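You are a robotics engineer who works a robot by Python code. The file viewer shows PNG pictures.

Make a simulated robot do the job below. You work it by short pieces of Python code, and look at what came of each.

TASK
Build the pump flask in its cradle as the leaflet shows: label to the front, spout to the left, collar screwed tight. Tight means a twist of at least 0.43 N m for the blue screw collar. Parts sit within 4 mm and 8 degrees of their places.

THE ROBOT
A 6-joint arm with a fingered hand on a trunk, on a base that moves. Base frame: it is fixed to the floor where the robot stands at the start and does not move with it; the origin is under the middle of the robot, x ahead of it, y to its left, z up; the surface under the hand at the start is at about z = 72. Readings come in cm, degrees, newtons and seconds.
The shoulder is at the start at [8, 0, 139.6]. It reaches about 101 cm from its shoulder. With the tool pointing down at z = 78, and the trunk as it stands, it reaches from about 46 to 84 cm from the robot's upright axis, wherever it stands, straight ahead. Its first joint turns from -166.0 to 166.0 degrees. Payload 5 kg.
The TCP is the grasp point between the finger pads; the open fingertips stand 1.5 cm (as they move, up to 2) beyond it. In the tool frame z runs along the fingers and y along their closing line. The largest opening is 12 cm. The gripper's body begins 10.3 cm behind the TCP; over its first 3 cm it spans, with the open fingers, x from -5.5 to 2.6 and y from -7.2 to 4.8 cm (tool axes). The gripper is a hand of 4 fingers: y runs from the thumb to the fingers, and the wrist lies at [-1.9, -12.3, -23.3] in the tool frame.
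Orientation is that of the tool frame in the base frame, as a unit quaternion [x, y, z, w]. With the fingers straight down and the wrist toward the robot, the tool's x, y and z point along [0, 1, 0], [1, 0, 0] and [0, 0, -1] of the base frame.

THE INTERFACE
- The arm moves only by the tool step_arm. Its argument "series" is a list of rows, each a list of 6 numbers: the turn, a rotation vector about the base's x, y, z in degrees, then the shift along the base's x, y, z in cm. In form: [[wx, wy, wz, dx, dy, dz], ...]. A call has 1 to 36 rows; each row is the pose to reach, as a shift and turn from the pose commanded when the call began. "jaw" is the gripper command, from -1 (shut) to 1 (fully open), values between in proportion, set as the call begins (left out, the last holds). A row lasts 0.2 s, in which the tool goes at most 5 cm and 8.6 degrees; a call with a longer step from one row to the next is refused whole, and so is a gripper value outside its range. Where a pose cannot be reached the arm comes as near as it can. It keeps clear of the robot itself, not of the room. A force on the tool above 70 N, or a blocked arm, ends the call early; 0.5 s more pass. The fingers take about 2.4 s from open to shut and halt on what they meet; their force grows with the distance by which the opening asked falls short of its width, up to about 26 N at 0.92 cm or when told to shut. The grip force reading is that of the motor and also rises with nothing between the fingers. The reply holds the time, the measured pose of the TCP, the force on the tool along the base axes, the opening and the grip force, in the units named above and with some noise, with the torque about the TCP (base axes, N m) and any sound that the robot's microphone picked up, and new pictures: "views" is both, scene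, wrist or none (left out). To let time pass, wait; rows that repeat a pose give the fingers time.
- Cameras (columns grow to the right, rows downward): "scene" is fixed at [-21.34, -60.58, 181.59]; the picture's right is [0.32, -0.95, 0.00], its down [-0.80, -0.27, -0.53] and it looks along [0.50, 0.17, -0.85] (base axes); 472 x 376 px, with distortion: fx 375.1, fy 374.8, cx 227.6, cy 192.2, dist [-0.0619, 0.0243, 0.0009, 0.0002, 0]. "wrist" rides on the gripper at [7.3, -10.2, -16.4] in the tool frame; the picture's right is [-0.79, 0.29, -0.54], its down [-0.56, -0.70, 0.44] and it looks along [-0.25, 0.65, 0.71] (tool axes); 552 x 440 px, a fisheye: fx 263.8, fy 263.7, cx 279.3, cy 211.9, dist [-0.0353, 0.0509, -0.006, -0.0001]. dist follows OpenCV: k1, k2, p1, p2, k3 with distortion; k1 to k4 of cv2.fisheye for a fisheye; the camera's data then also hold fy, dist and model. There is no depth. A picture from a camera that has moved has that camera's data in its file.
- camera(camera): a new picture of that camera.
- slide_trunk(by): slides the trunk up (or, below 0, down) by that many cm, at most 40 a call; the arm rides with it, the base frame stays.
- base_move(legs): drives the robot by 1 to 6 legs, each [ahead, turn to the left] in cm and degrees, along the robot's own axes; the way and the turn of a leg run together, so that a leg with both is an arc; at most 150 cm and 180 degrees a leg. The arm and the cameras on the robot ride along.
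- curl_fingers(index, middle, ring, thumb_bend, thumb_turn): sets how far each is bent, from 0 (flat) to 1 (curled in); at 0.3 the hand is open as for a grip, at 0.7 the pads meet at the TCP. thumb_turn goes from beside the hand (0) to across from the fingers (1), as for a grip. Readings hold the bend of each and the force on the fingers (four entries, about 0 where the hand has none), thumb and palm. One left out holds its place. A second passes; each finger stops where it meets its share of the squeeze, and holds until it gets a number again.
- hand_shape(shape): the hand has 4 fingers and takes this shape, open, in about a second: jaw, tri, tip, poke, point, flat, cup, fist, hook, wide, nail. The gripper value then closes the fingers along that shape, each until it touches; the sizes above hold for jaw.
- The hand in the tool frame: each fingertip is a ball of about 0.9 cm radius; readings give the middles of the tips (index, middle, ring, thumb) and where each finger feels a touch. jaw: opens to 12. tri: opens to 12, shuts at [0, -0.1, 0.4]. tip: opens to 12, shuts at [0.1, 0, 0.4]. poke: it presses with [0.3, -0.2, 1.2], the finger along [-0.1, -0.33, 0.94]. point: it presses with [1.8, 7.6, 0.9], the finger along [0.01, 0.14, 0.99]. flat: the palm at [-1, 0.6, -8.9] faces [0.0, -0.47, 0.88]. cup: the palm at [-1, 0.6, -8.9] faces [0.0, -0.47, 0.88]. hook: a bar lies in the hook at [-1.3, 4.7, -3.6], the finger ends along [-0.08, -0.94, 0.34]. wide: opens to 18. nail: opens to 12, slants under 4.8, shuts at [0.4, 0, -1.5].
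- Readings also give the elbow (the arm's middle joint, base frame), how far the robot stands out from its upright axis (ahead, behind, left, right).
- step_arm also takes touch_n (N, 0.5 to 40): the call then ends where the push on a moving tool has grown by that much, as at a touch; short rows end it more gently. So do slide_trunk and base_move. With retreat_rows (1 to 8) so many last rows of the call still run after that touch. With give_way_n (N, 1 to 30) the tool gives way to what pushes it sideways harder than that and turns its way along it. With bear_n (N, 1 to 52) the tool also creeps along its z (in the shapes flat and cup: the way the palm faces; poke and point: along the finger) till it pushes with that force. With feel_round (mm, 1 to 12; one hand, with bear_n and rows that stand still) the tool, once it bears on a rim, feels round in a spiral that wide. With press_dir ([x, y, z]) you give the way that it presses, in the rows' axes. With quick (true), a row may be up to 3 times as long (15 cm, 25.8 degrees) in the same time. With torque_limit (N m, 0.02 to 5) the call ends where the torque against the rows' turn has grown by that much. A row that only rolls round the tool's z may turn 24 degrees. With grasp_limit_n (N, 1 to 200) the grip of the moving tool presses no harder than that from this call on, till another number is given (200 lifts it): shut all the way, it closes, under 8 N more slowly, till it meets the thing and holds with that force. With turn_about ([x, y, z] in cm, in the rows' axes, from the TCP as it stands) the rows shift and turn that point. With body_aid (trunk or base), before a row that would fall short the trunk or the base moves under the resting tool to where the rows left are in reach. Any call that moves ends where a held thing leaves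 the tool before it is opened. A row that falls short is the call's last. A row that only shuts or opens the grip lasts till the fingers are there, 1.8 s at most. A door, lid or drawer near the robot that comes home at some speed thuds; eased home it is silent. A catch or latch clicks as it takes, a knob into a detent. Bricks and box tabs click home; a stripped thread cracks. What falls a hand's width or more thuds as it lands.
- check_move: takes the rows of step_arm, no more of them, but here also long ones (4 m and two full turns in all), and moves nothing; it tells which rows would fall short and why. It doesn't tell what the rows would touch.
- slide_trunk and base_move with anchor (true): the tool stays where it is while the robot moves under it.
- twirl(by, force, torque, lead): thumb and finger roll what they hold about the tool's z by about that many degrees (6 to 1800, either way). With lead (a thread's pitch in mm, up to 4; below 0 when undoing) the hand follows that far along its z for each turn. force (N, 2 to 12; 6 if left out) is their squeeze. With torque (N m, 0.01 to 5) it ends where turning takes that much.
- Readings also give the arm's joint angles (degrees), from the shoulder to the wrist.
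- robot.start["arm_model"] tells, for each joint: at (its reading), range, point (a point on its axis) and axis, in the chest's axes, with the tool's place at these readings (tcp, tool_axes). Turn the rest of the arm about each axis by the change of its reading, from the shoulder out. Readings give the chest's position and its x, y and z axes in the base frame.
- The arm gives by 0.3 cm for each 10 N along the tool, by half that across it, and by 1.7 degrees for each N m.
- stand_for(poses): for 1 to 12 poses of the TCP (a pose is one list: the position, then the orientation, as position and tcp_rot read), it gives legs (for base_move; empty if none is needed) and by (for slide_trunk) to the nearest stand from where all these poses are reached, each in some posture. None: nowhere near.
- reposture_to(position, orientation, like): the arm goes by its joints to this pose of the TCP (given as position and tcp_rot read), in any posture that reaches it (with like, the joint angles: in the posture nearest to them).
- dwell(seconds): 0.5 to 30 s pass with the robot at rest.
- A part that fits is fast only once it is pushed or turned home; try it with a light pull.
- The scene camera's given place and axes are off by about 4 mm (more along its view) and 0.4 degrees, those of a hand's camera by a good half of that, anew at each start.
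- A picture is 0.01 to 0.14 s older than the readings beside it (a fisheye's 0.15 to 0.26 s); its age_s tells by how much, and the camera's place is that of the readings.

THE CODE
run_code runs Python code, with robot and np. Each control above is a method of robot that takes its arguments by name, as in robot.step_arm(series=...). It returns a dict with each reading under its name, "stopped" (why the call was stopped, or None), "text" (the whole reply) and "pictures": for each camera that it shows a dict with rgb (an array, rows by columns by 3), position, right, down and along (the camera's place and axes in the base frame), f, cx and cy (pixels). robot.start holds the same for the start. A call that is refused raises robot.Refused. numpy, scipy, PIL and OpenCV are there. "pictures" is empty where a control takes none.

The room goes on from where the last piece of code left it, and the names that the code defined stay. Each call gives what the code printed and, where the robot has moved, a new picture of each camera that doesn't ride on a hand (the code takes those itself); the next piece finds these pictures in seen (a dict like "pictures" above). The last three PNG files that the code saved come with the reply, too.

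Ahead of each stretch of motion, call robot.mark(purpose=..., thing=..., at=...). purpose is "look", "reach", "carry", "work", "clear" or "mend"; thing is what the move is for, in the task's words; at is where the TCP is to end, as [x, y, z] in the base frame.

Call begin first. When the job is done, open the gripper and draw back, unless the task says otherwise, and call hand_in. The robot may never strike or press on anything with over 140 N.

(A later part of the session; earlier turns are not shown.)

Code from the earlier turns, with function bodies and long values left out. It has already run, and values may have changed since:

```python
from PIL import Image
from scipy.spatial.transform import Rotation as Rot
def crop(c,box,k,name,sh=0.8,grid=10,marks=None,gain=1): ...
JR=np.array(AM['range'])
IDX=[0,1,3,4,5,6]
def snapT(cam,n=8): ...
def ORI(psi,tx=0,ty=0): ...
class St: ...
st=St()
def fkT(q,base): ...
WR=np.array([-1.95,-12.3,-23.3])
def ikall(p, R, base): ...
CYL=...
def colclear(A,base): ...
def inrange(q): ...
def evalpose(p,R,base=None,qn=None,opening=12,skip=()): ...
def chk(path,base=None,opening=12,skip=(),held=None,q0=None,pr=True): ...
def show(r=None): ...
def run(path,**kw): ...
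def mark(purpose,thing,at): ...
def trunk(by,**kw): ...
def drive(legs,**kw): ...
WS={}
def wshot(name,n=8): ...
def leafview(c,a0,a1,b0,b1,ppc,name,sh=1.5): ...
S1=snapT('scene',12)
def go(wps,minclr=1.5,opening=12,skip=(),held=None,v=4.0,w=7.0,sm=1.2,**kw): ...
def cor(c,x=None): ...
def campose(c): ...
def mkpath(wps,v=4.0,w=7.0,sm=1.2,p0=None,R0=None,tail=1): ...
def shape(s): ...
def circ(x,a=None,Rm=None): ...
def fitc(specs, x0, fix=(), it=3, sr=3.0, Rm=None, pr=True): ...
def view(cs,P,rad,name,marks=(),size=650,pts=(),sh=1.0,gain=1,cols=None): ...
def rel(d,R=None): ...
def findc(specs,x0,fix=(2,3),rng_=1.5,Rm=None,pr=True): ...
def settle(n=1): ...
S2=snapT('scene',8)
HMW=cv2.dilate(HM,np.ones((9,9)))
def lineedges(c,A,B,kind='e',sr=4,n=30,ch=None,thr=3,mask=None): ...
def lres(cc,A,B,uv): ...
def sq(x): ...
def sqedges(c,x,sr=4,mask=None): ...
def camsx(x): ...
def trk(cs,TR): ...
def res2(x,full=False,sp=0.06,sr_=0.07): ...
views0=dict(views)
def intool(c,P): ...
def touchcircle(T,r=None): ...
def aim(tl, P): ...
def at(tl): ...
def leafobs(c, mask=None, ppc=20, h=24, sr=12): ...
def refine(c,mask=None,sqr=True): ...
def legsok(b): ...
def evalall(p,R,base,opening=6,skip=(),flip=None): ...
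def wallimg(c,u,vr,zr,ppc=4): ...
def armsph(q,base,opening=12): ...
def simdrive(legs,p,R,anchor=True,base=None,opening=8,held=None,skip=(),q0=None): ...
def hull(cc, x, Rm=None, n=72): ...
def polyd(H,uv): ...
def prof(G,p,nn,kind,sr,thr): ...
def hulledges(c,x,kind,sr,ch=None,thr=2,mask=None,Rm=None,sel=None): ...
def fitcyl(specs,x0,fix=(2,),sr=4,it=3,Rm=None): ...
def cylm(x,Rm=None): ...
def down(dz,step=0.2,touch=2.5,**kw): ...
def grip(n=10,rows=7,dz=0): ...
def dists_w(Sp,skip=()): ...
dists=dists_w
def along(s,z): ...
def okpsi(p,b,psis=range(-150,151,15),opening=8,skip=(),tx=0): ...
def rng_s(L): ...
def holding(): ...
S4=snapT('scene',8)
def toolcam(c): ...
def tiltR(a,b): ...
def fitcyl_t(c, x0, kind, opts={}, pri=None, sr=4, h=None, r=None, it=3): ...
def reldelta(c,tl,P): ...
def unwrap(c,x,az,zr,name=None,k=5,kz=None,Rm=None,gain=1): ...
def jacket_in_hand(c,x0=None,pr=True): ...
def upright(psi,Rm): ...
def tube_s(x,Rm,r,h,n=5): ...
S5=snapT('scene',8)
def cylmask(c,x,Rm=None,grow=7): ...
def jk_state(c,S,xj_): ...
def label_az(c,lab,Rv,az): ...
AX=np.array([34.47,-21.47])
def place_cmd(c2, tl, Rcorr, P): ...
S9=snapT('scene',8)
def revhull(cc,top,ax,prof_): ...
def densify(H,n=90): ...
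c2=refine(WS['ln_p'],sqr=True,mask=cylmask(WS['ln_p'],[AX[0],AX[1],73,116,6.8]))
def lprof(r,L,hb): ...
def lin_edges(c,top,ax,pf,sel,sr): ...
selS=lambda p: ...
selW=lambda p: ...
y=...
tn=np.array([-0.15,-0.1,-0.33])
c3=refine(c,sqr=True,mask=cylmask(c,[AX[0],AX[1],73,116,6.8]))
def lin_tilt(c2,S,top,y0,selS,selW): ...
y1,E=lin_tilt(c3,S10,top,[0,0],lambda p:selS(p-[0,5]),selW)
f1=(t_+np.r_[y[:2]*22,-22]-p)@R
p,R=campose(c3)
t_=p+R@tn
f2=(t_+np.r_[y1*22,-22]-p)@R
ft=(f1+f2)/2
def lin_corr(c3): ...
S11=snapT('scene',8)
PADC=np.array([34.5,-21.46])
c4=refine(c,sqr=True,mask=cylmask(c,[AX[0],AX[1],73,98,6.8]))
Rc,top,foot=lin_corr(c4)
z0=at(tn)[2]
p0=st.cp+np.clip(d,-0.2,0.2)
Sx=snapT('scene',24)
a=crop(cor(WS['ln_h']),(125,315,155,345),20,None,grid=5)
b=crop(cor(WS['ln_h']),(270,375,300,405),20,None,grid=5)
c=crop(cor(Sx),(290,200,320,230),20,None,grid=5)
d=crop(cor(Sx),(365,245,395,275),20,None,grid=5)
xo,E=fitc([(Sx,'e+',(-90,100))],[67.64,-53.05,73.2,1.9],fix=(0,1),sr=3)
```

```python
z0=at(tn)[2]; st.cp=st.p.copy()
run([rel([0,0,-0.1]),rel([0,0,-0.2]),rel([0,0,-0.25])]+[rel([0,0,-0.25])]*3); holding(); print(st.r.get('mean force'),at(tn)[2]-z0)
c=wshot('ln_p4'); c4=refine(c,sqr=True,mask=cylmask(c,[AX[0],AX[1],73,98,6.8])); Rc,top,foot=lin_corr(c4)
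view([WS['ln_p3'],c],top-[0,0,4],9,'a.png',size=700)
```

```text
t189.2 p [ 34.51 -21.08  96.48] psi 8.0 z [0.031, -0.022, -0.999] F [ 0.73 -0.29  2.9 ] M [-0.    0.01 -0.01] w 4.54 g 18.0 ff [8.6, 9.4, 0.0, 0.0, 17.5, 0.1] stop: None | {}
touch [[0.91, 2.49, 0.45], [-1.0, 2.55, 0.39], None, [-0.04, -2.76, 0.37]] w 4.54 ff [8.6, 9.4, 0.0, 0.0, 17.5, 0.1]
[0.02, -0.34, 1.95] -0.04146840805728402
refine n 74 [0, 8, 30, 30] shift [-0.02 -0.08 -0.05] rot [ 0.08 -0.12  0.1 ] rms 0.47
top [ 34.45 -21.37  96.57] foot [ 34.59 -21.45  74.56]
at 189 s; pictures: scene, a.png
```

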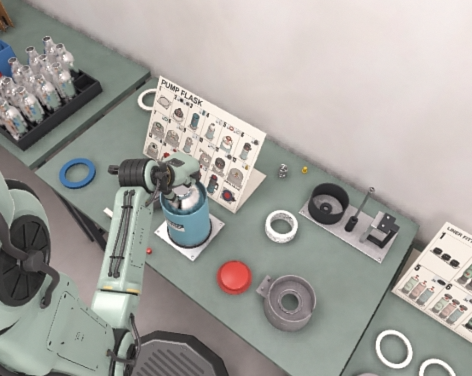

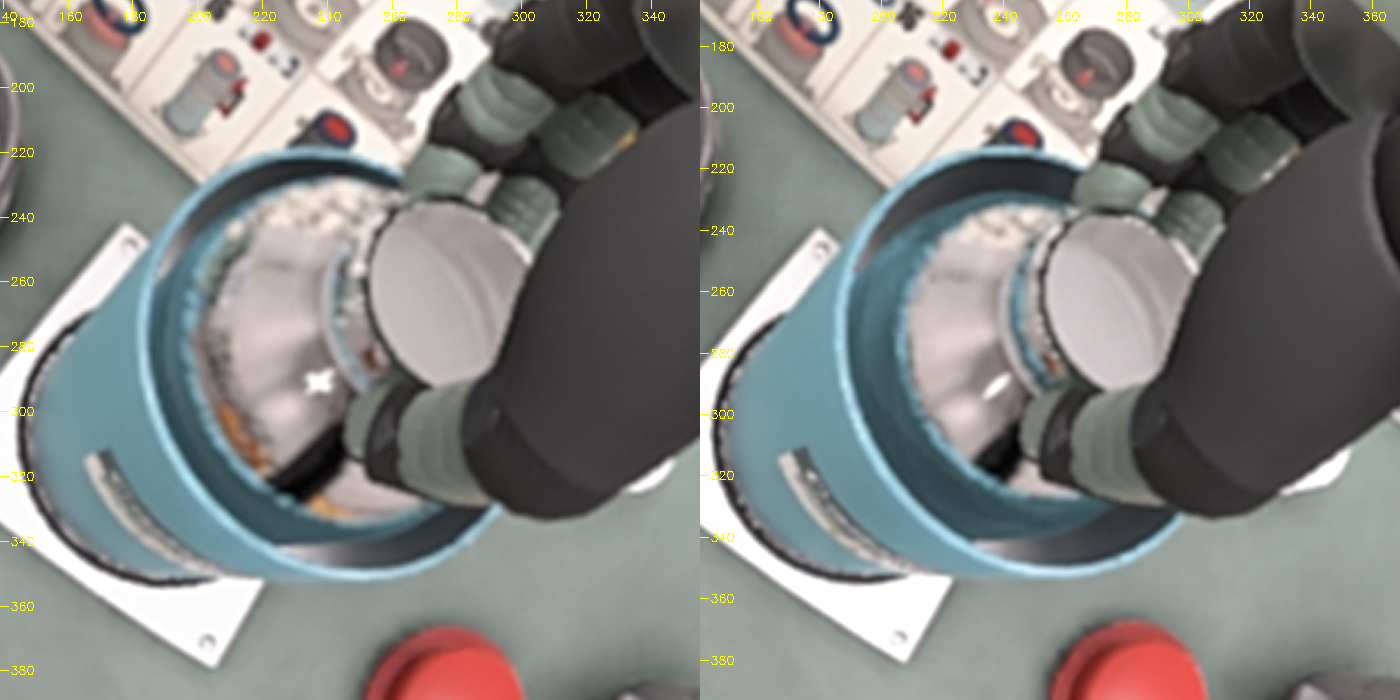

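```python
def release(jaw,w,dz=0.0):
    run([rel([0,0,dz])]*2,jaw=jaw)
    for _ in range(3):
        if st.r['gripper_width']>=w and max(st.r['finger forces'])<0.8: break
        settle(); show()
mark('clear','glass liner',st.cp+[0,0,6])
release(0.3,7.3,0.06)
run(mkpath([rel([0,0,6])],v=2.2,tail=3))
c=wshot('ln_done'); S12=snapT('scene',8); c4=refine(c,sqr=True,mask=cylmask(c,[AX[0],AX[1],73,98,6.8]))
view([c4,S12],[34.47,-21.5,95],8,'a.png',size=750,marks=[circ([34.47,-21.5,96.65,2.58]),circ([34.47,-21.5,92.7,6.46])])
```

```text
t191.8 p [ 34.65 -21.18  96.  ] psi 7.8 z [0.032, -0.025, -0.999] F [0.79 0.47 0.  ] M [ 0.03  0.02 -0.02] w 7.82 g 0.0 ff [0.1, 0.1, 0.0, 0.1, 0.1, 0.0] stop: None | {}
t193.9 p [ 34.55 -21.03 102.07] psi 7.8 z [0.032, -0.025, -0.999] F [-0.95  0.32  0.4 ] M [0.02 0.03 0.01] w 7.83 g 0.1 ff [0.0, 0.1, 0.0, 0.0, 0.0, 0.1] stop: None | {}
refine n 95 [0, 8, 30, 30] shift [0.05 0.03 0.07] rot [ 0.01 -0.06  0.09] rms 0.48
at 194 s; pictures: scene, a.png
```

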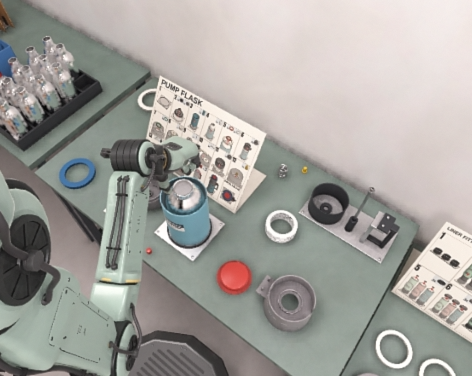

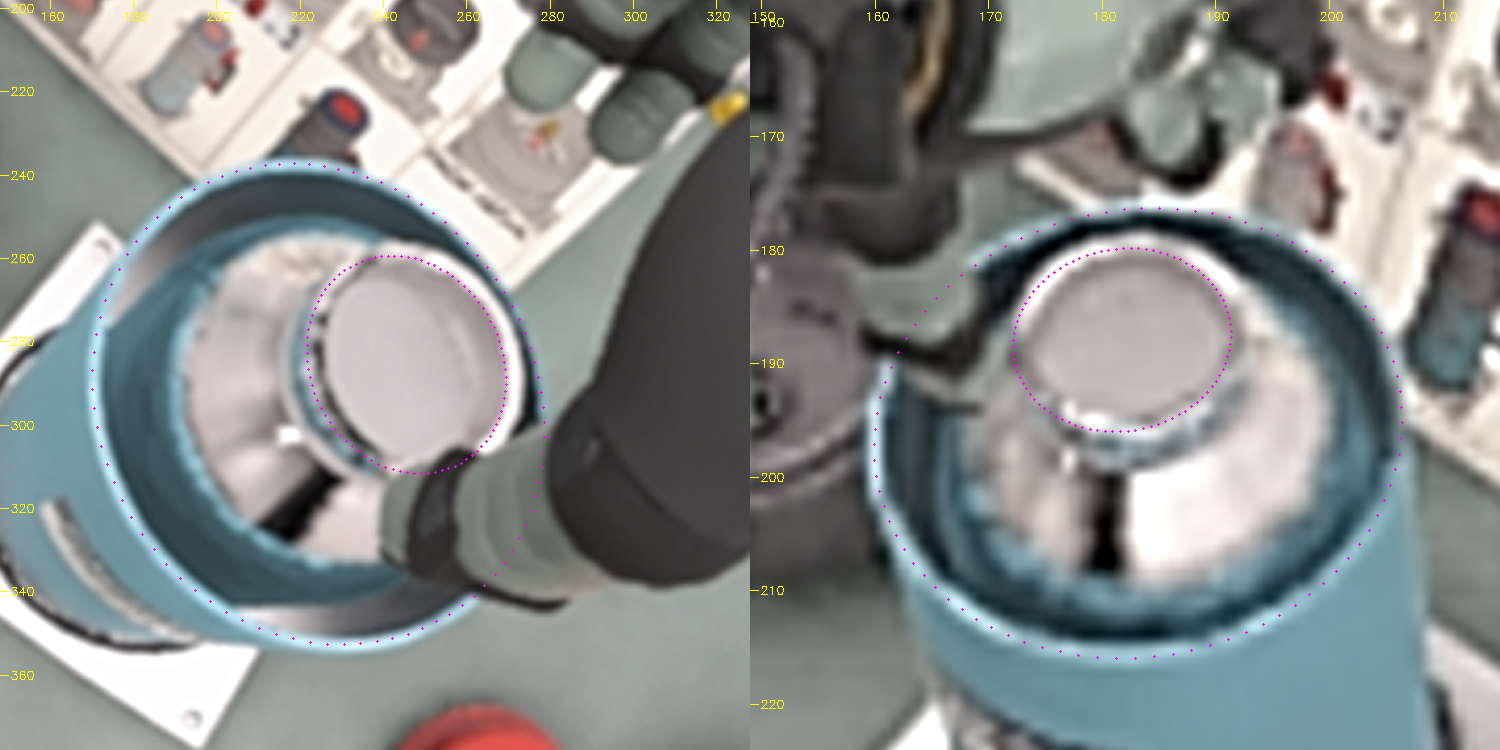

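```python
print(campose(WS['ln_c'])[0],campose(WS['ln_p4'])[0])
xm,E=fitc([(c4,'r+',(-100,90)),(S12,'r+',[(-30,120),(190,260)])],[34.47,-21.5,96.9,2.58],sr=2.5)
view([c4,S12],xm[:3],4,'a.png',size=600,marks=[circ(xm)],pts=E)
xw,E=fitcyl([(WS['w0'],'e-'),(WS['w1'],'e-'),(WS['pad_h'],'e-'),(WS['pad_h0'],'e-')][:1]+[(WS['pad_h'],'e-')],[70.3,28.3,72,72.9,6.2],sr=4)
xw1,_=fitcyl([(WS['w0'],'e-')],[70.3,28.3,72,72.9,6.2],sr=4,fix=(2,3))
xw2,_=fitcyl([(WS['plate_h'],'e-',dict(mask=HMW))],xw1,sr=4,fix=(2,4))
xwi,_=fitc([(WS['w0'],'e+',(0,360))],[xw1[0],xw1[1],72.8,4.6],fix=(2,),sr=3)
view([WS['w0'],WS['plate_h'],WS['pad_h'],WS['w1']],[70.3,28.3,72.5],7.5,'b.png',size=650,sh=1.2,gain=0.9)
leafview(cor(views0['L2'],np.zeros(6)),0.64,0.84,0.58,0.94,110,'c.png')
```

```text
[ 67.58 -53.01  94.97] [ 34.56 -21.08  96.27]
circle [34.661, -21.637, 96.634, 2.673] [(47, 0.12), (56, 0.12)]
cyl [69.898, 28.169, 72.0, 73.378, 6.207] [(100, 0.13), (43, 0.49)]
cyl [70.086, 28.147, 72.0, 72.9, 6.286] [(100, 0.12)]
cyl [71.263, 28.309, 72.0, 72.237, 6.286] [(17, 0.02)]
circle [70.083, 28.153, 72.8, 4.629] [(90, 0.11)]
at 194 s; pictures: a.png, b.png, c.png
```

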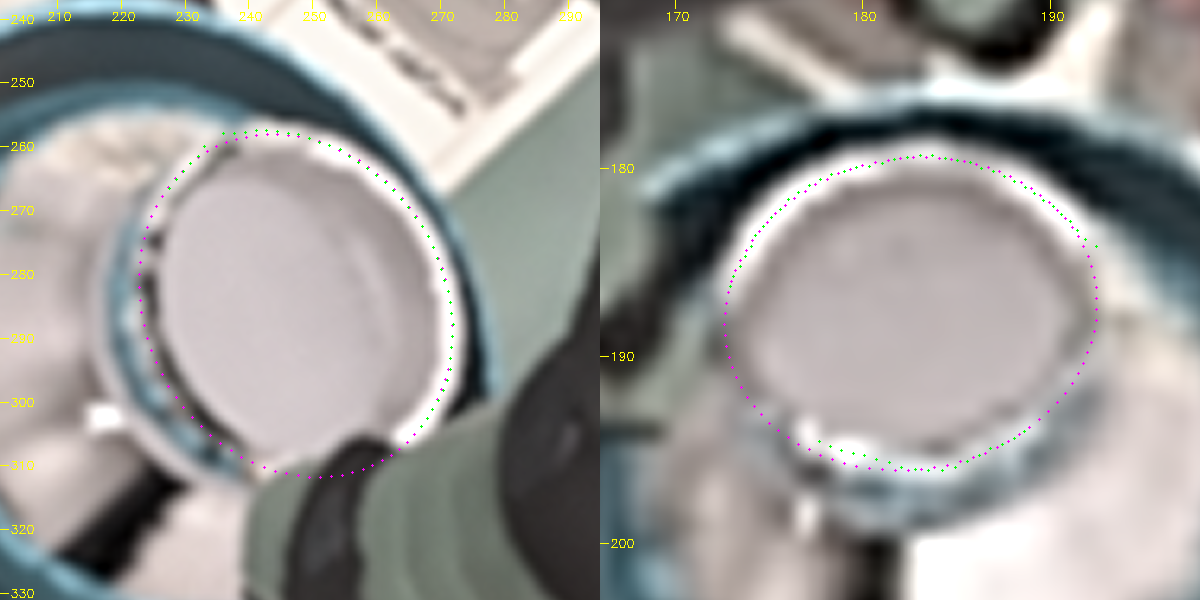

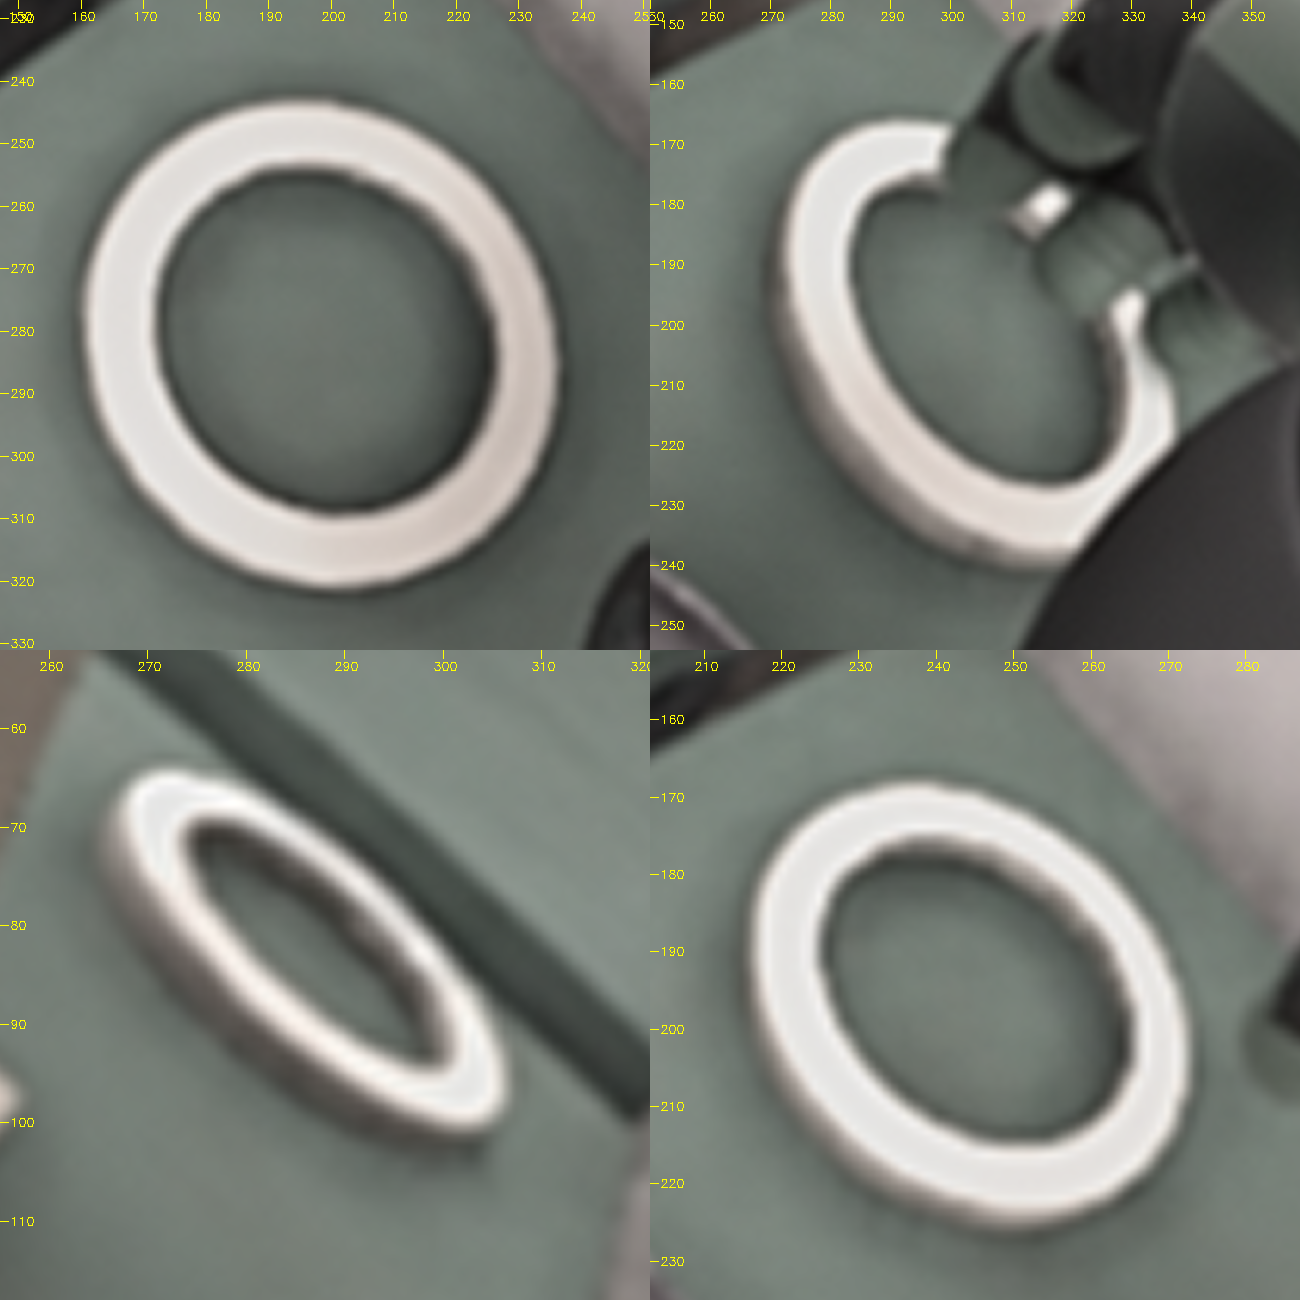

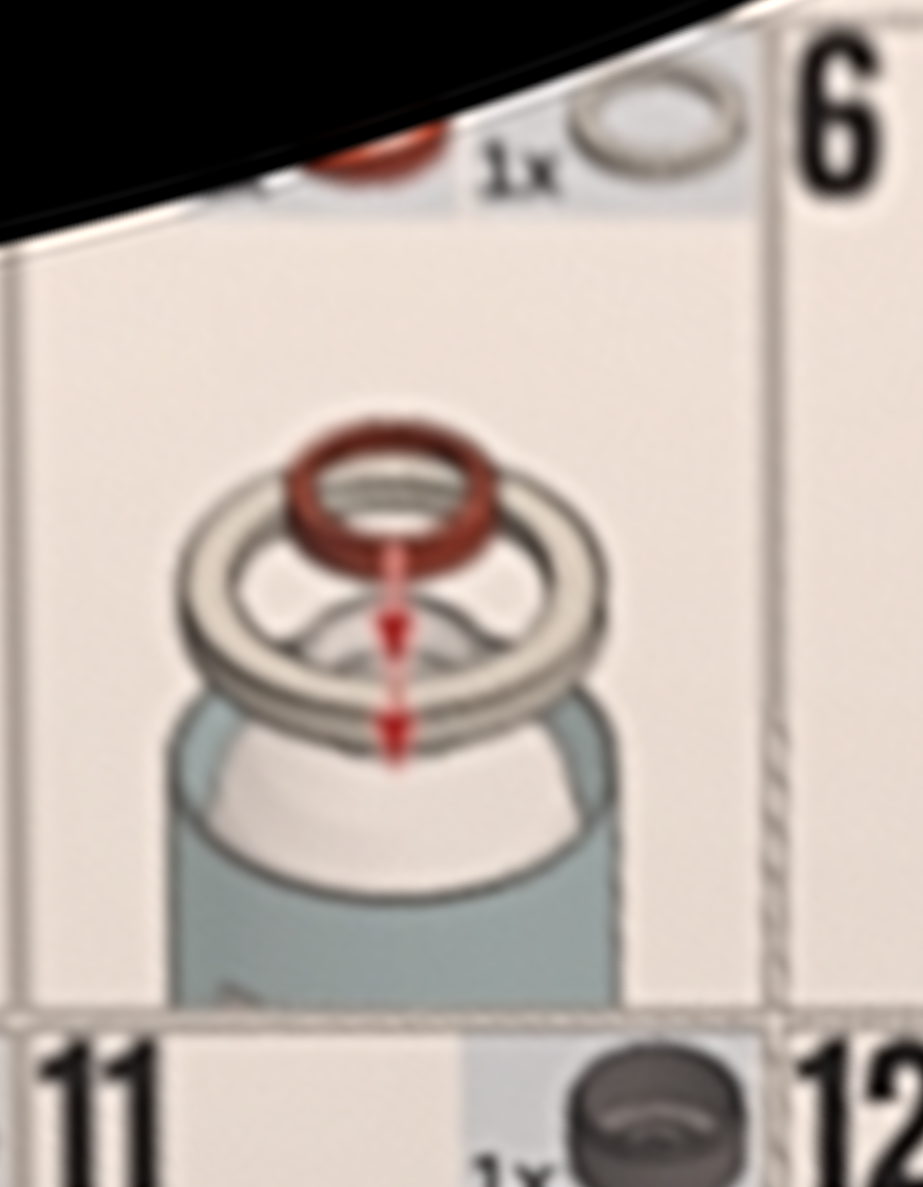

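```python
CYL['flask']=[34.47,-21.5,6.7,92.8]; CYL['fneck']=[34.5,-21.5,3.5,96.8]; CYL['holder']=[67.64,-53.05,6,79.4]
def best_rear(P,us,vs,psis=(90,95,100,105,110),tys=(-4,0,4),zs=np.arange(140,156.1,1.0),jmin=24,opening=7,hds=(0,),n=6):
    res=[]
    for u in us:
     for v in vs:
      for hd in hds:
       for z in zs:
        for psi in psis:
         for ty in tys:
          L=[q for q in ikall(np.array(P),ORI(psi,0,ty),np.array([u,v,hd,z])) if inrange(q) and q[5]<0 and jmin<=q[3]<jmin+14]
          if not L: continue
          e=evalpose(np.array(P),ORI(psi,0,ty),np.array([u,v,hd,z]),L[0],opening,skip=('table',))
          res.append((min(e['arm'][1],e['hand'][1]),(u,v,hd,z),psi,ty,e))
    res.sort(key=lambda r:-r[0])
    for r in res[:n]: print(r)
for u in(13,17):
    print('orange',u); best_rear([73.6,2.75,73.4],[u],[-4],n=3)
    print('green',u); best_rear([73.9,-9.25,71.6],[u],[-4,-20],n=3,opening=3)
for b in([17,-4,0,156],[13,-4,0,156]):
    b=np.array(b,float); print(b,round(legsok(b),1))
    for k,p in dict(white=[70.1,28.15,73.2],fl94=[34.5,-21.5,94],fl101=[34.5,-21.5,101],fl108=[34.5,-21.5,108],sh=[31.3,-60.4,78],stopper=[36,9,75]).items():
        for z in(150,156):
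            b[3]=z; print('  ',k,z,okpsi(p,b,psis=range(-180,180,15)))
```

```text
orange 13
(0.3, (13, -4, 0, np.float64(145.0)), 100, 0, {'q': array([   5.,   38.,    0.,   25.,   37.,  -77., -118.]), 'ok': True, 'arm': ('wall', 0.3), 'hand': ('wall', 1.1), 'col': 8.5})
(0.1, (13, -4, 0, np.float64(146.0)), 95, 0, {'q': array([   5.,   37.,    0.,   26.,   38.,  -74., -115.]), 'ok': True, 'arm': ('leaflet', 0.1), 'hand': ('ribs', 1.4), 'col': 8.4})
(-0.0, (13, -4, 0, np.float64(148.0)), 95, -4, {'q': array([   6.,   35.,    0.,   25.,   40.,  -70., -120.]), 'ok': True, 'arm': ('leaflet', -0.0), 'hand': ('ribs', 0.1), 'col': 8.4})
green 13
(-1.2, (13, -20, 0, np.float64(143.0)), 100, 0, {'q': array([   1.,   38.,    0.,   26.,   38.,  -76., -115.]), 'ok': True, 'arm': ('leaflet', -1.2), 'hand': ('wall', 0.8), 'col': 8.5})
(-1.3, (13, -20, 0, np.float64(145.0)), 100, -4, {'q': array([   1.,   37.,    0.,   25.,   39.,  -71., -119.]), 'ok': True, 'arm': ('leaflet', -1.3), 'hand': ('ribs', 1.2), 'col': 8.4})
(-1.4, (13, -20, 0, np.float64(141.0)), 100, 4, {'q': array([   1.,   41.,    0.,   24.,   36.,  -79., -111.]), 'ok': True, 'arm': ('wall', -1.4), 'hand': ('wall', -0.4), 'col': 8.6})
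orange 17
(1.1, (17, -4, 0, np.float64(151.0)), 100, -4, {'q': array([   6.,   32.,    0.,   24.,   39.,  -70., -126.]), 'ok': True, 'arm': ('leaflet', 1.3), 'hand': ('ribs', 1.1), 'col': 8.2})
(0.9, (17, -4, 0, np.float64(150.0)), 95, 0, {'q': array([   6.,   32.,    0.,   28.,   38.,  -72., -117.]), 'ok': True, 'arm': ('leaflet', 0.9), 'hand': ('ribs', 1.4), 'col': 8.1})
(0.7, (17, -4, 0, np.float64(150.0)), 105, -4, {'q': array([   6.,   33.,    0.,   24.,   38.,  -73., -128.]), 'ok': True, 'arm': ('wall', 0.7), 'hand': ('wall', 1.7), 'col': 8.2})
green 17
(-0.0, (17, -20, 0, np.float64(148.0)), 105, -4, {'q': array([   1.,   33.,    0.,   26.,   39.,  -71., -124.]), 'ok': True, 'arm': ('leaflet', -0.0), 'hand': ('wall', 1.4), 'col': 8.2})
(-0.4, (17, -20, 0, np.float64(147.0)), 100, 0, {'q': array([   1.,   32.,    0.,   29.,   38.,  -73., -116.]), 'ok': True, 'arm': ('leaflet', -0.4), 'hand': ('wall', 0.8), 'col': 8.2})
(-0.4, (17, -20, 0, np.float64(147.0)), 110, -4, {'q': array([   1.,   34.,    0.,   26.,   37.,  -75., -127.]), 'ok': True, 'arm': ('wall', -0.4), 'hand': ('wall', 0.7), 'col': 8.3})
[ 17.  -4.   0. 156.] 2.4
   white 150 [-30, -15, 0, 15, 30]
   white 156 [0, 15, 30]
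   fl94 150 [-60, -45, -30, -15, 0]
   fl94 156 [-60, -45, -30, -15, 0, 15]
   fl101 150 []
   fl101 156 [-60, -45, -30, -15, 0]
   fl108 150 []
   fl108 156 []
   sh 150 [-165, -150, -135, -120, -105, -90, -75, -60, -45, -30, -15]
   sh 156 [-135, -120, -105, -90, -75, -60, -45]
   stopper 150 [-75, -60, -45, -30, -15, 0, 15, 30]
   stopper 156 [-180, -165, -150, -90, -75, -60, -45, -30, -15, 0, 15, 30, 165]
[ 13.  -4.   0. 156.] 3.2
   white 150 [-15, 0, 15, 30]
   white 156 []
   fl94 150 [-45, -30, -15, 0, 15]
   fl94 156 [-45, -30, -15, 0, 15, 30]
   fl101 150 []
   fl101 156 [-45, -30, -15, 0]
   fl108 150 []
   fl108 156 []
   sh 150 [-165, -150, -135, -120, -105, -90, -75, -60, -45, -30, -15]
   sh 156 [-135, -120, -105, -90, -75, -60, -45]
   stopper 150 [-30, -15, 0, 150, 165]
   stopper 156 [-180, -165, -105, -90, -75, -60, -45, -30, -15, 0, 135, 150, 165]
at 194 s; pictures: none, as the robot has not moved
```

```python
HS={'shape':'jaw'}
def handsph(opening=12,shape=None):
    shape=shape or HS['shape']; h=opening/2+0.9; L=[]
    dz=-1.8*np.clip((8-opening)/3,0,1) if shape=='nail' else (-0.75*max(h-7,0))
    act={'jaw':(0.8,-1.4,-3.6),'wide':(0.8,-1.4,-3.6),'tri':(1.1,-1.15),'tip':(0.1,),'nail':(0.25,)}[shape]
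    cur={'jaw':(),'wide':(),'tri':(-3.4,),'tip':(-1.2,-3.4),'nail':(-1.2,-3.4)}[shape]
    sl=1.2 if (shape=='nail' and opening<8) else 0
    for x in act: L+=[[x,h,0.45+dz,0.95],[x,0.75*h+2.0+sl,-2.2+dz*0.4,1.15],[x*0.8+0.1,0.45*h+3.6+sl,-5.3,1.3],[x,3.6,-8.8,1.6]]
    for x in cur: L+=[[x,3.8,-4.6,1.3],[x,1.2,-4.4,1.2],[x,3.6,-8.8,1.6],[x,-0.5,-6.5,1.0]]
    L+=[[0,-h,0.35+dz,0.95],[0,-0.7*h-2-sl,-2.5+dz*0.4,1.3],[0,-0.4*h-3.4-sl*0.7,-5.5,1.6],[0,-4.7,-9,2.2]]
    for x in(0,-2.8): L+=[[x,0.8,-11,2.7],[x,-2.5,-13,2.9]]
    L+=[[-1.9,-5.5,-15,4.1],[-1.9,-8,-17.6,4.1],[7.3,-10.6,-17,2.3],[4,-9.5,-17,2.0]]
    return np.array(L)
def clr(P,R,b,opening,tipz=0.45,skip=(),jmin=26):
    best=None
    for q in ikall(P,R,b):
        if not inrange(q) or q[3]<jmin or abs(q[5])<12: continue
        jm=min((q-JR[:,0])[IDX].min(),(JR[:,1]-q)[IDX].min())
        if jm<4: continue
        A,H=armsph(q,b,opening); body=H[H[:,3]>1.0]; D=dists(np.r_[A,body],skip); D['col']=colclear(A,b)
        D['table']+=1.0
        k=min(D,key=D.get); r=(D[k],k,q.round(0))
        if best is None or (q[5]<0): best=r
    return best
def search(P,shape,opening,psis,tys,bases,tl=(0.1,0,0.45),n=8,skip=(),tx=0):
    HS['shape']=shape; res=[]
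    for b in bases:
        for psi in psis:
            for ty in tys:
                R=ORI(psi,tx,ty); r=clr(np.array(P)-R@np.array(tl),R,np.array(b,float),opening,skip=skip)
                if r: res.append((round(r[0],1),r[1],b,psi,ty,r[2]))
    res.sort(key=lambda r:-r[0])
    for r in res[:n]: print(r)
    return res
print(ORI(0,0,30)[:,2])
bases=[(u,v,0,z) for u,v in((3,0),(8,-3),(13,-4)) for z in(125,132,139,146,152)]
r1=search([73.6,2.75,72.95],'tip',8,(-45,-30,-20,-10,0,10),(-30,-40,-50,-60),bases)
for lim in(30,40): print([r for r in r1 if abs(r[4])<=lim][:2])
bases=[(u,v,0,z) for u,v in((5,-42),(10,-41),(15,-40)) for z in(120,128,136,144,150)]
r2=search([73.9,-9.25,73.0],'nail',7,(20,30,40,50,60),(30,40,50),bases,tl=(0.25,0,-0.5))
```

```text
[ 0.    0.5  -0.87]
(1.2, 'ribs', (3, 0, 0, 139), 0, -50, array([-21.,  30.,   0.,  39., -66., -60.,  35.]))
(1.1, 'leafbase', (3, 0, 0, 125), 0, -60, array([-24.,  25.,   0.,  66., -65., -75.,  11.]))
(1.1, 'leafbase', (3, 0, 0, 132), 0, -60, array([-24.,  28.,   0.,  48., -69., -69.,  25.]))
(1.1, 'leafbase', (8, -3, 0, 132), 0, -60, array([-29.,  22.,   0.,  59., -68., -76.,  23.]))
(1.1, 'leafbase', (8, -3, 0, 139), 0, -60, array([-29.,  29.,   0.,  34., -73., -70.,  41.]))
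(1.1, 'leafbase', (13, -4, 0, 139), 0, -60, array([-33.,  20.,   0.,  49., -70., -75.,  35.]))
(1.0, 'leaflet', (3, 0, 0, 132), 0, -50, array([-21.,  25.,   0.,  60., -59., -68.,  19.]))
(0.9, 'wall', (3, 0, 0, 125), -10, -50, array([-22.,  30.,   0.,  64., -58., -81.,  17.]))
[(-1.0, 'leaflet', (3, 0, 0, 139), -30, -30, array([-17.,  41.,   0.,  27., -50., -69.,  56.])), (-1.5, 'leaflet', (3, 0, 0, 132), -45, -30, array([-17.,  45.,   0.,  32., -46., -85.,  60.]))]
[(0.3, 'leaflet', (3, 0, 0, 132), -30, -40, array([-19.,  43.,   0.,  33., -53., -81.,  47.])), (0.1, 'leaflet', (3, 0, 0, 132), -20, -40, array([-20.,  34.,   0.,  49., -53., -78.,  35.]))]
(-0.5, 'wall', (10, -41, 0, 120), 20, 50, array([-11.,  20.,   0.,  81.,  49., -67.,   3.]))
(-0.5, 'wall', (15, -40, 0, 120), 20, 50, array([-11.,  13.,   0.,  92.,  48., -69.,   6.]))
(-0.6, 'leaflet', (5, -42, 0, 120), 20, 50, array([-11.,  28.,   0.,  68.,  51., -64.,  -1.]))
(-0.6, 'leaflet', (15, -40, 0, 128), 20, 50, array([-11.,  12.,   0.,  79.,  53., -61.,  -6.]))
(-0.7, 'wall', (5, -42, 0, 120), 30, 50, array([-10.,  35.,   0.,  57.,  56., -70., -12.]))
(-0.7, 'wall', (5, -42, 0, 128), 30, 50, array([-10.,  40.,   0.,  34.,  63., -61., -29.]))
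(-0.7, 'wall', (10, -41, 0, 120), 30, 50, array([-10.,  26.,   0.,  72.,  55., -74.,  -7.]))
(-0.7, 'leaflet', (10, -41, 0, 128), 20, 50, array([-11.,  21.,   0.,  67.,  55., -59.,  -9.]))
at 194 s; pictures: none, as the robot has not moved
```

```python
def fore_marks(q,base,hw=2.8,ht=2.6):
    p,R,pts,ax=fkT(q,base); wr=pts[4]; a=(pts[3]-wr)/np.linalg.norm(pts[3]-wr); l=ax[4]; n=np.cross(a,l); M=[]
    for s_ in(5,10,15,20):
        C=[wr+a*s_+l*hw*i+n*ht*j for i,j in((1,1),(1,-1),(-1,-1),(-1,1),(1,1))]
        M+=[C[k]+(C[k+1]-C[k])*t for k in range(4) for t in np.linspace(0,1,12)]
    for s_ in(-4,4):
        M+=[wr+l*s_+3.0*(a*np.cos(t)+n*np.sin(t)) for t in np.linspace(0,6.28,40)]
    return np.array(M),wr+a*9
ims=[]
for Sx,k in((S1,'w1'),(S5,'jk_p'),(S9,'ln_p'),(S4,'pad_p'),(S11,'ln_p2'),(S2,'plate_cr')):
    M,cn=fore_marks(WS[k]['q'],WS[k]['base']); view([Sx],cn,16,'t.png',marks=[M],size=520); ims.append(np.array(Image.open('t.png')))
Image.fromarray(np.vstack([np.hstack(ims[:3]),np.hstack(ims[3:])])).save('a.png')
import os; os.remove('t.png')
```

```text
at 194 s; pictures: a.png
```

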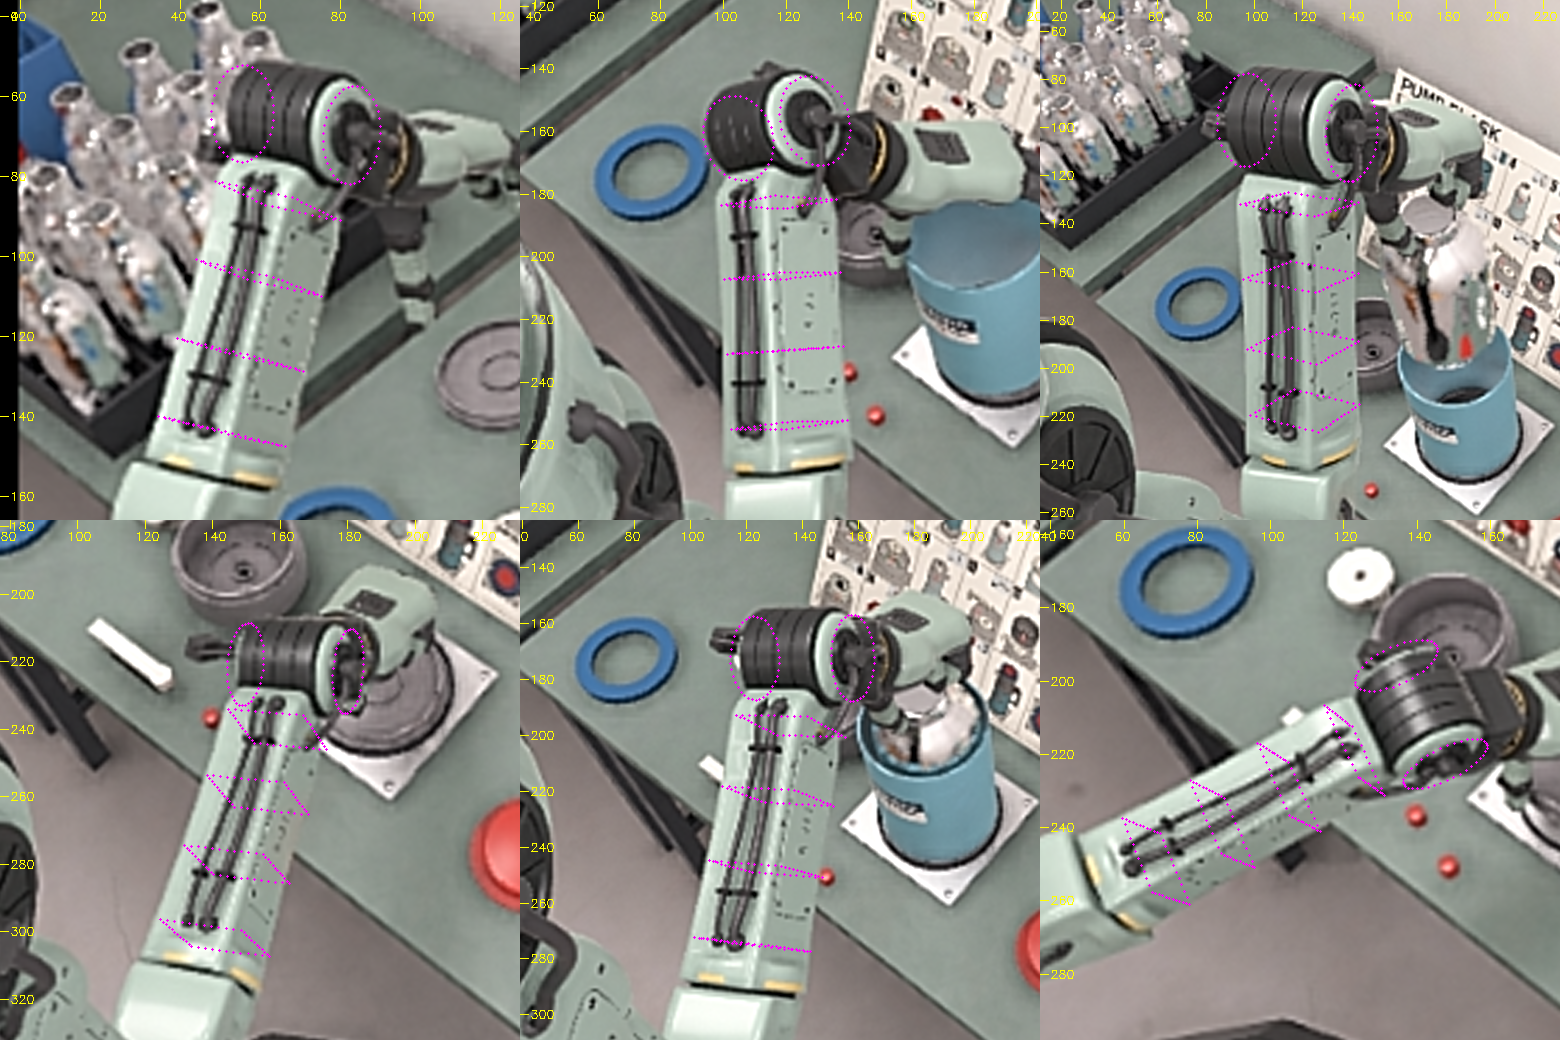

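```python
def armsph(q,base,opening=12):
    p,R,pts,ax=fkT(q,base); sh,el,f0,wr=pts[1],pts[2],pts[3],pts[4]; L=[]
    for t in np.linspace(0.1,1,7): L.append(np.r_[sh+(el-sh)*t,8-2*t])
    for s_ in(-3.5,3.5): L.append(np.r_[el+ax[2]*s_,5.5])
    for t in np.linspace(-0.3,1,27): L.append(np.r_[f0+(wr-f0)*t,4.8 if t<0.05 else 3.65])
    for s_ in(-2.2,2.2): L.append(np.r_[wr+ax[4]*s_,3.6])
    H=handsph(opening); H[:,:3]=H[:,:3]@R.T+p
    return np.array(L),H
def ztrunk(P,R,b,j4):
    w=np.asarray(P)+R@WR; s=np.array(b[:2])+8*np.array([np.cos(np.radians(b[2])),np.sin(np.radians(b[2]))]); r=np.linalg.norm(w[:2]-s)
    a=np.hypot(3.87,40.7); c=np.hypot(3.87,33.98); g=np.radians(j4-11.93); d2=a*a+c*c+2*a*c*np.cos(g)
    return w[2]+np.sqrt(max(d2-r*r,0))
def opt_rear(P,shape,opening,tl,b,j4,txs=(0,),psis=range(85,121,5),tys=(-8,-6,-4,-2,0,2),n=3):
    HS['shape']=shape; res=[]
    for tx in txs:
      for psi in psis:
        for ty in tys:
            R=ORI(psi,tx,ty); p=np.array(P)-R@np.array(tl); bb=np.r_[b[:3],min(156,ztrunk(p,R,b,j4))]
            r=clr(p,R,bb,opening,jmin=j4-1)
            if r: res.append((round(r[0],2),r[1],round(bb[3],1),psi,tx,ty,r[2]))
    res.sort(key=lambda r:-r[0])
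    for r in res[:n]: print('  ',r)
    return res
for u in(16.5,18):
  for j4 in(22,28):
    b=[u,-12,0]; print(u,j4,'orange'); opt_rear([73.6,2.75,72.95],'tri',7.6,(0,0,0.45),b,j4,n=2)
    print('green diameter'); opt_rear([73.9,-9.25,73.1],'nail',7,(0.2,0,-0.6),b,j4,n=1)
    print('green section'); opt_rear([73.9,-6.5,73.0],'nail',1.8,(0.35,0,-1.5),b,j4,txs=(0,),n=1); opt_rear([73.9,-6.5,73.0],'nail',1.8,(0.35,0,-1.5),b,j4,txs=(6,),n=1)
```

```text
16.5 22 orange
   (1.57, 'ribs', np.float64(150.7), 105, 0, -6, array([  -3.,   34.,    0.,   22.,   42.,  -66., -125.]))
   (1.46, 'wall', np.float64(150.4), 110, 0, -8, array([  -3.,   34.,    0.,   22.,   41.,  -67., -130.]))
green diameter
   (1.19, 'leaflet', np.float64(149.2), 105, 0, -8, array([  10.,   34.,    0.,   22.,   38.,  -72., -135.]))
green section
   (0.66, 'leaflet', np.float64(148.0), 100, 0, -4, array([   7.,   35.,    0.,   22.,   39.,  -71., -126.]))
   (1.48, 'wall', np.float64(149.8), 100, 6, -4, array([   5.,   34.,    0.,   22.,   34.,  -66., -123.]))
16.5 28 orange
   (1.34, 'leaflet', np.float64(149.7), 95, 0, 0, array([  -3.,   32.,    0.,   28.,   41.,  -67., -111.]))
   (1.34, 'leaflet', np.float64(149.8), 110, 0, -8, array([  -3.,   32.,    0.,   28.,   40.,  -70., -127.]))
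green diameter
   (0.64, 'leaflet', np.float64(147.6), 110, 0, -8, array([  10.,   33.,    0.,   28.,   36.,  -78., -136.]))
green section
   (-0.01, 'leaflet', np.float64(146.3), 105, 0, -4, array([   7.,   33.,    0.,   28.,   37.,  -77., -127.]))
   (0.84, 'wall', np.float64(148.4), 100, 6, -2, array([   4.,   32.,    0.,   28.,   32.,  -70., -119.]))
18 22 orange
   (1.57, 'ribs', np.float64(152.1), 105, 0, -6, array([  -3.,   32.,    0.,   22.,   42.,  -65., -126.]))
   (1.43, 'wall', np.float64(151.8), 110, 0, -8, array([  -3.,   33.,    0.,   22.,   42.,  -66., -131.]))
green diameter
   (1.5, 'ribs', np.float64(150.6), 105, 0, -8, array([  11.,   33.,    0.,   22.,   39.,  -71., -137.]))
green section
   (0.92, 'leaflet', np.float64(149.6), 95, 0, -2, array([   7.,   33.,    0.,   22.,   40.,  -68., -123.]))
   (1.44, 'wall', np.float64(151.2), 100, 6, -4, array([   5.,   33.,    0.,   22.,   35.,  -64., -124.]))
18 28 orange
   (1.57, 'ribs', np.float64(151.5), 105, 0, -6, array([  -3.,   30.,    0.,   28.,   41.,  -67., -124.]))
   (1.52, 'wall', np.float64(151.2), 110, 0, -8, array([  -3.,   30.,    0.,   28.,   41.,  -69., -128.]))
green diameter
   (0.91, 'leaflet', np.float64(149.6), 100, 0, -4, array([  10.,   31.,    0.,   28.,   37.,  -74., -127.]))
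green section
   (0.34, 'leaflet', np.float64(148.3), 110, 0, -8, array([   7.,   31.,    0.,   28.,   37.,  -75., -135.]))
   (1.16, 'leaflet', np.float64(150.4), 110, 6, -8, array([   5.,   30.,    0.,   28.,   33.,  -70., -133.]))
at 194 s; pictures: none, as the robot has not moved
```

```python
HS['shape']='tri'
mark('reach','white ring',[70.1,28.15,73.2])
R=ORI(12,-1); path=mkpath([([35,-21,106],R)],tail=0); e=chk(path,opening=8)
th=np.degrees(np.arctan2(-12-st.base[1],12.5-st.base[0])); D=np.hypot(-12-st.base[1],12.5-st.base[0]); legs=[[0,float(th-st.base[2])],[float(D),0],[0,float(-th)]]; print(legs)
simdrive(legs,np.array([35,-21,106.]),R,anchor=False,q0=e['q'])
run(path); drive(legs)
```

```text
rows 5 bad [] col 5.7 maxdq 2.1 qend [-28.  -3.   0. 124. -10. -84.  14.] 
   [(('hand', 'fneck'), (4.7, 0)), (('hand', 'flask'), (8.6, 0)), (('hand', 'leaflet'), (20.7, 0)), (('hand', 'head'), (23.9, 0)), (('arm', 'fneck'), (26.5, 0))]
[[0, 48.00451377377969], [39.2038694509379, 0], [0, -48.00451377377969]]
end [ 12.5 -12.   -0.  155.9] tcp [ 61.2   8.1 106. ] psi 12 bad 0 col 5.8 legs 11.1 mj 0 q [-28.  -3.   0. 124. -10. -84.  14.] [(('hand', 'leaflet'), 6.0), (('hand', 'fneck'), 8.1), (('hand', 'bottles'), 9.5), (('hand', 'flask'), 11.8)]
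t195.4 p [ 34.94 -21.05 105.67] psi 11.8 z [0.015, 0.005, -1.0] F [-0.63  0.   -0.3 ] M [ 0.01 -0.02 -0.03] w 7.83 g 0.0 ff [0.1, 0.1, 0.0, 0.1, 0.0, 0.0] stop: None | {}
t205.0 p [ 29.11  37.04 105.48] psi 60.5 z [0.008, 0.015, -1.0] F [-0.63 -0.31  0.2 ] M [-0.01 -0.01  0.02] w 7.83 g 0.0 ff [0.0, 0.0, 0.1, 0.0, 0.0, 0.0] stop: stopped in leg 2: the robot was blocked (the scanner: something stands in the base's way); the commanded pose is now the measured one | {}
base [ 11.58 -12.67  47.9  155.81]
at 205 s; pictures: scene
```

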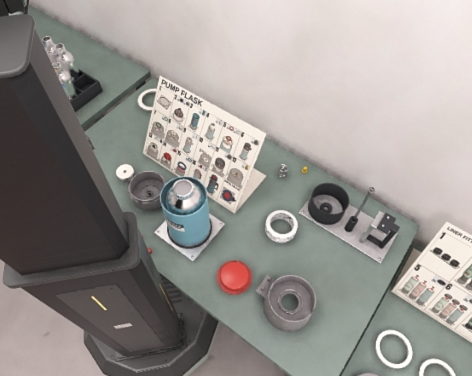

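```python
print(st.r['text'][-400:])
simdrive([[0,-47.9],[5.5,0]],st.p,st.R,anchor=False)
drive([[0,-47.9]])
```

```text
-10.35, 115.1]
trunk travel left (down, up): [-83.7, 0.3]
robot x, y, heading: [6.66, -16.0, 29.9]
stands out: [57.4, 29.6, 33.8, 33.8]
chest position: [7.1, -15.63, 155.81]
chest axes: [[0.8657, 0.5005, 0.0], [-0.5005, 0.8657, 0.0], [0.0, 0.0, 1.0]]
stops so far: 1
stopped in leg 2: the robot was blocked (the scanner: something stands in the base's way); the commanded pose is now the measured one
end [ 17.1 -12.7  -0.  155.8] tcp [ 65.7   7.7 105.5] psi 13 bad 0 col 5.8 legs 11.0 mj 0 q [-29.  -4.   0. 124. -10. -83.  14.] [(('hand', 'leaflet'), 5.2), (('hand', 'ribs'), 7.9), (('hand', 'wall'), 9.5), (('hand', 'bottles'), 9.9)]
t207.8 p [ 60.38   7.05 105.53] psi 12.1 z [0.012, 0.005, -1.0] F [ 0.88 -0.45 -0.8 ] M [ 0.03  0.01 -0.02] w 7.83 g 0.1 ff [0.0, 0.0, 0.1, 0.0, 0.0, 0.1] stop: None | {}
base [ 11.59 -12.69  -0.2  155.81]
at 208 s; pictures: scene
```

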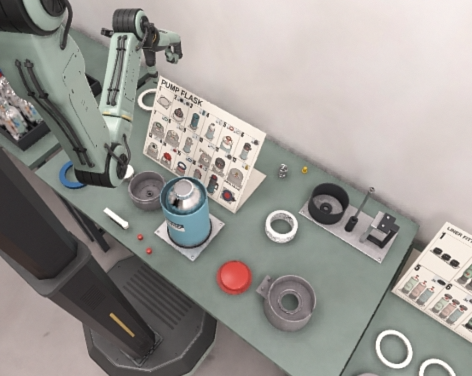

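```python
shape('wide'); HS['shape']='wide'
R=ORI(12,-1.7); g=np.array([70.05,28.15,88.5])-R@np.array([-0.5,0,0])*[1,1,0]
b=st.base.copy(); b[3]-=10; print(evalall(g-[0,0,15.4],R,b,14.5)[:1])
go([([67,25,104],R),(g,R)],opening=15,jaw=0.6,minclr=0.8)
trunk(-10); settle()
c=wshot('wr_h'); crop(c,(130,130,400,420),3.5,'a.png',grid=20,gain=0.95)
xw,E=findc([(c,'e-',(0,200),dict(mask=HMW))],[70.05,28.15,73.2,6.2],rng_=0.8); xwi,E2_=findc([(c,'e+',(-40,200),dict(mask=HMW))],[70.05,28.15,73.2,4.65],rng_=0.8)
```

```text
t208.7 p [ 60.39   7.08 105.53] psi 12.1 z [0.015, 0.005, -1.0] F [-1.01 -0.12  0.4 ] M [0.04 0.01 0.04] w 17.15 g 0.0 ff [0.0, 0.0, 0.0, 0.0, 0.1, 0.0] stop: None | {}
[[0.82, 9.55, -1.68], [-1.42, 9.69, -1.74], [-3.54, 9.25, -1.93], [-0.12, -9.76, -1.59]] [0.16, 0.17, 0.17, 0.0, 1.0]
[{'q': array([-44.,  28.,   0.,  41., -31., -39.,  51.]), 'arm': 6.9, 'ak': 'leaflet', 'hand': 2.6, 'hk': 'wall', 'col': 7.3, 'jm': 39}]
rows 14 bad [] col 5.8 maxdq 8.2 qend [-44.  24.   0.  58. -25. -51.  43.] 
   [(('hand', 'wall'), (2.4, 12)), (('hand', 'leaflet'), (8.3, 0)), (('hand', 'ribs'), (9.8, 0)), (('hand', 'bottles'), (10.1, 13)), (('arm', 'leaflet'), (13.6, 13))]
t211.9 p [69.94 28.69 88.57] psi 12.2 z [0.03, 0.008, -1.0] F [0.42 0.98 0.3 ] M [ 0.02 -0.02  0.02] w 14.32 g 0.2 ff [0.0, 0.0, 0.0, 0.1, 0.0, 0.1] stop: None | {}
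t213.7 p [70.02 28.6  78.49] psi 12.2 z [0.033, 0.009, -0.999] F [-0.76  0.07  0.1 ] M [-0.02  0.03  0.  ] w 14.32 g 0.0 ff [0.0, 0.0, 0.0, 0.0, 0.0, 0.0] stop: None | {}
[ 11.45 -12.75  -0.2  145.83]
circle [69.989, 28.194, 73.2, 6.2] [(46, 0.26)]
circle [70.101, 28.104, 73.2, 4.65] [(46, 0.24)]
at 214 s; pictures: scene, a.png
```

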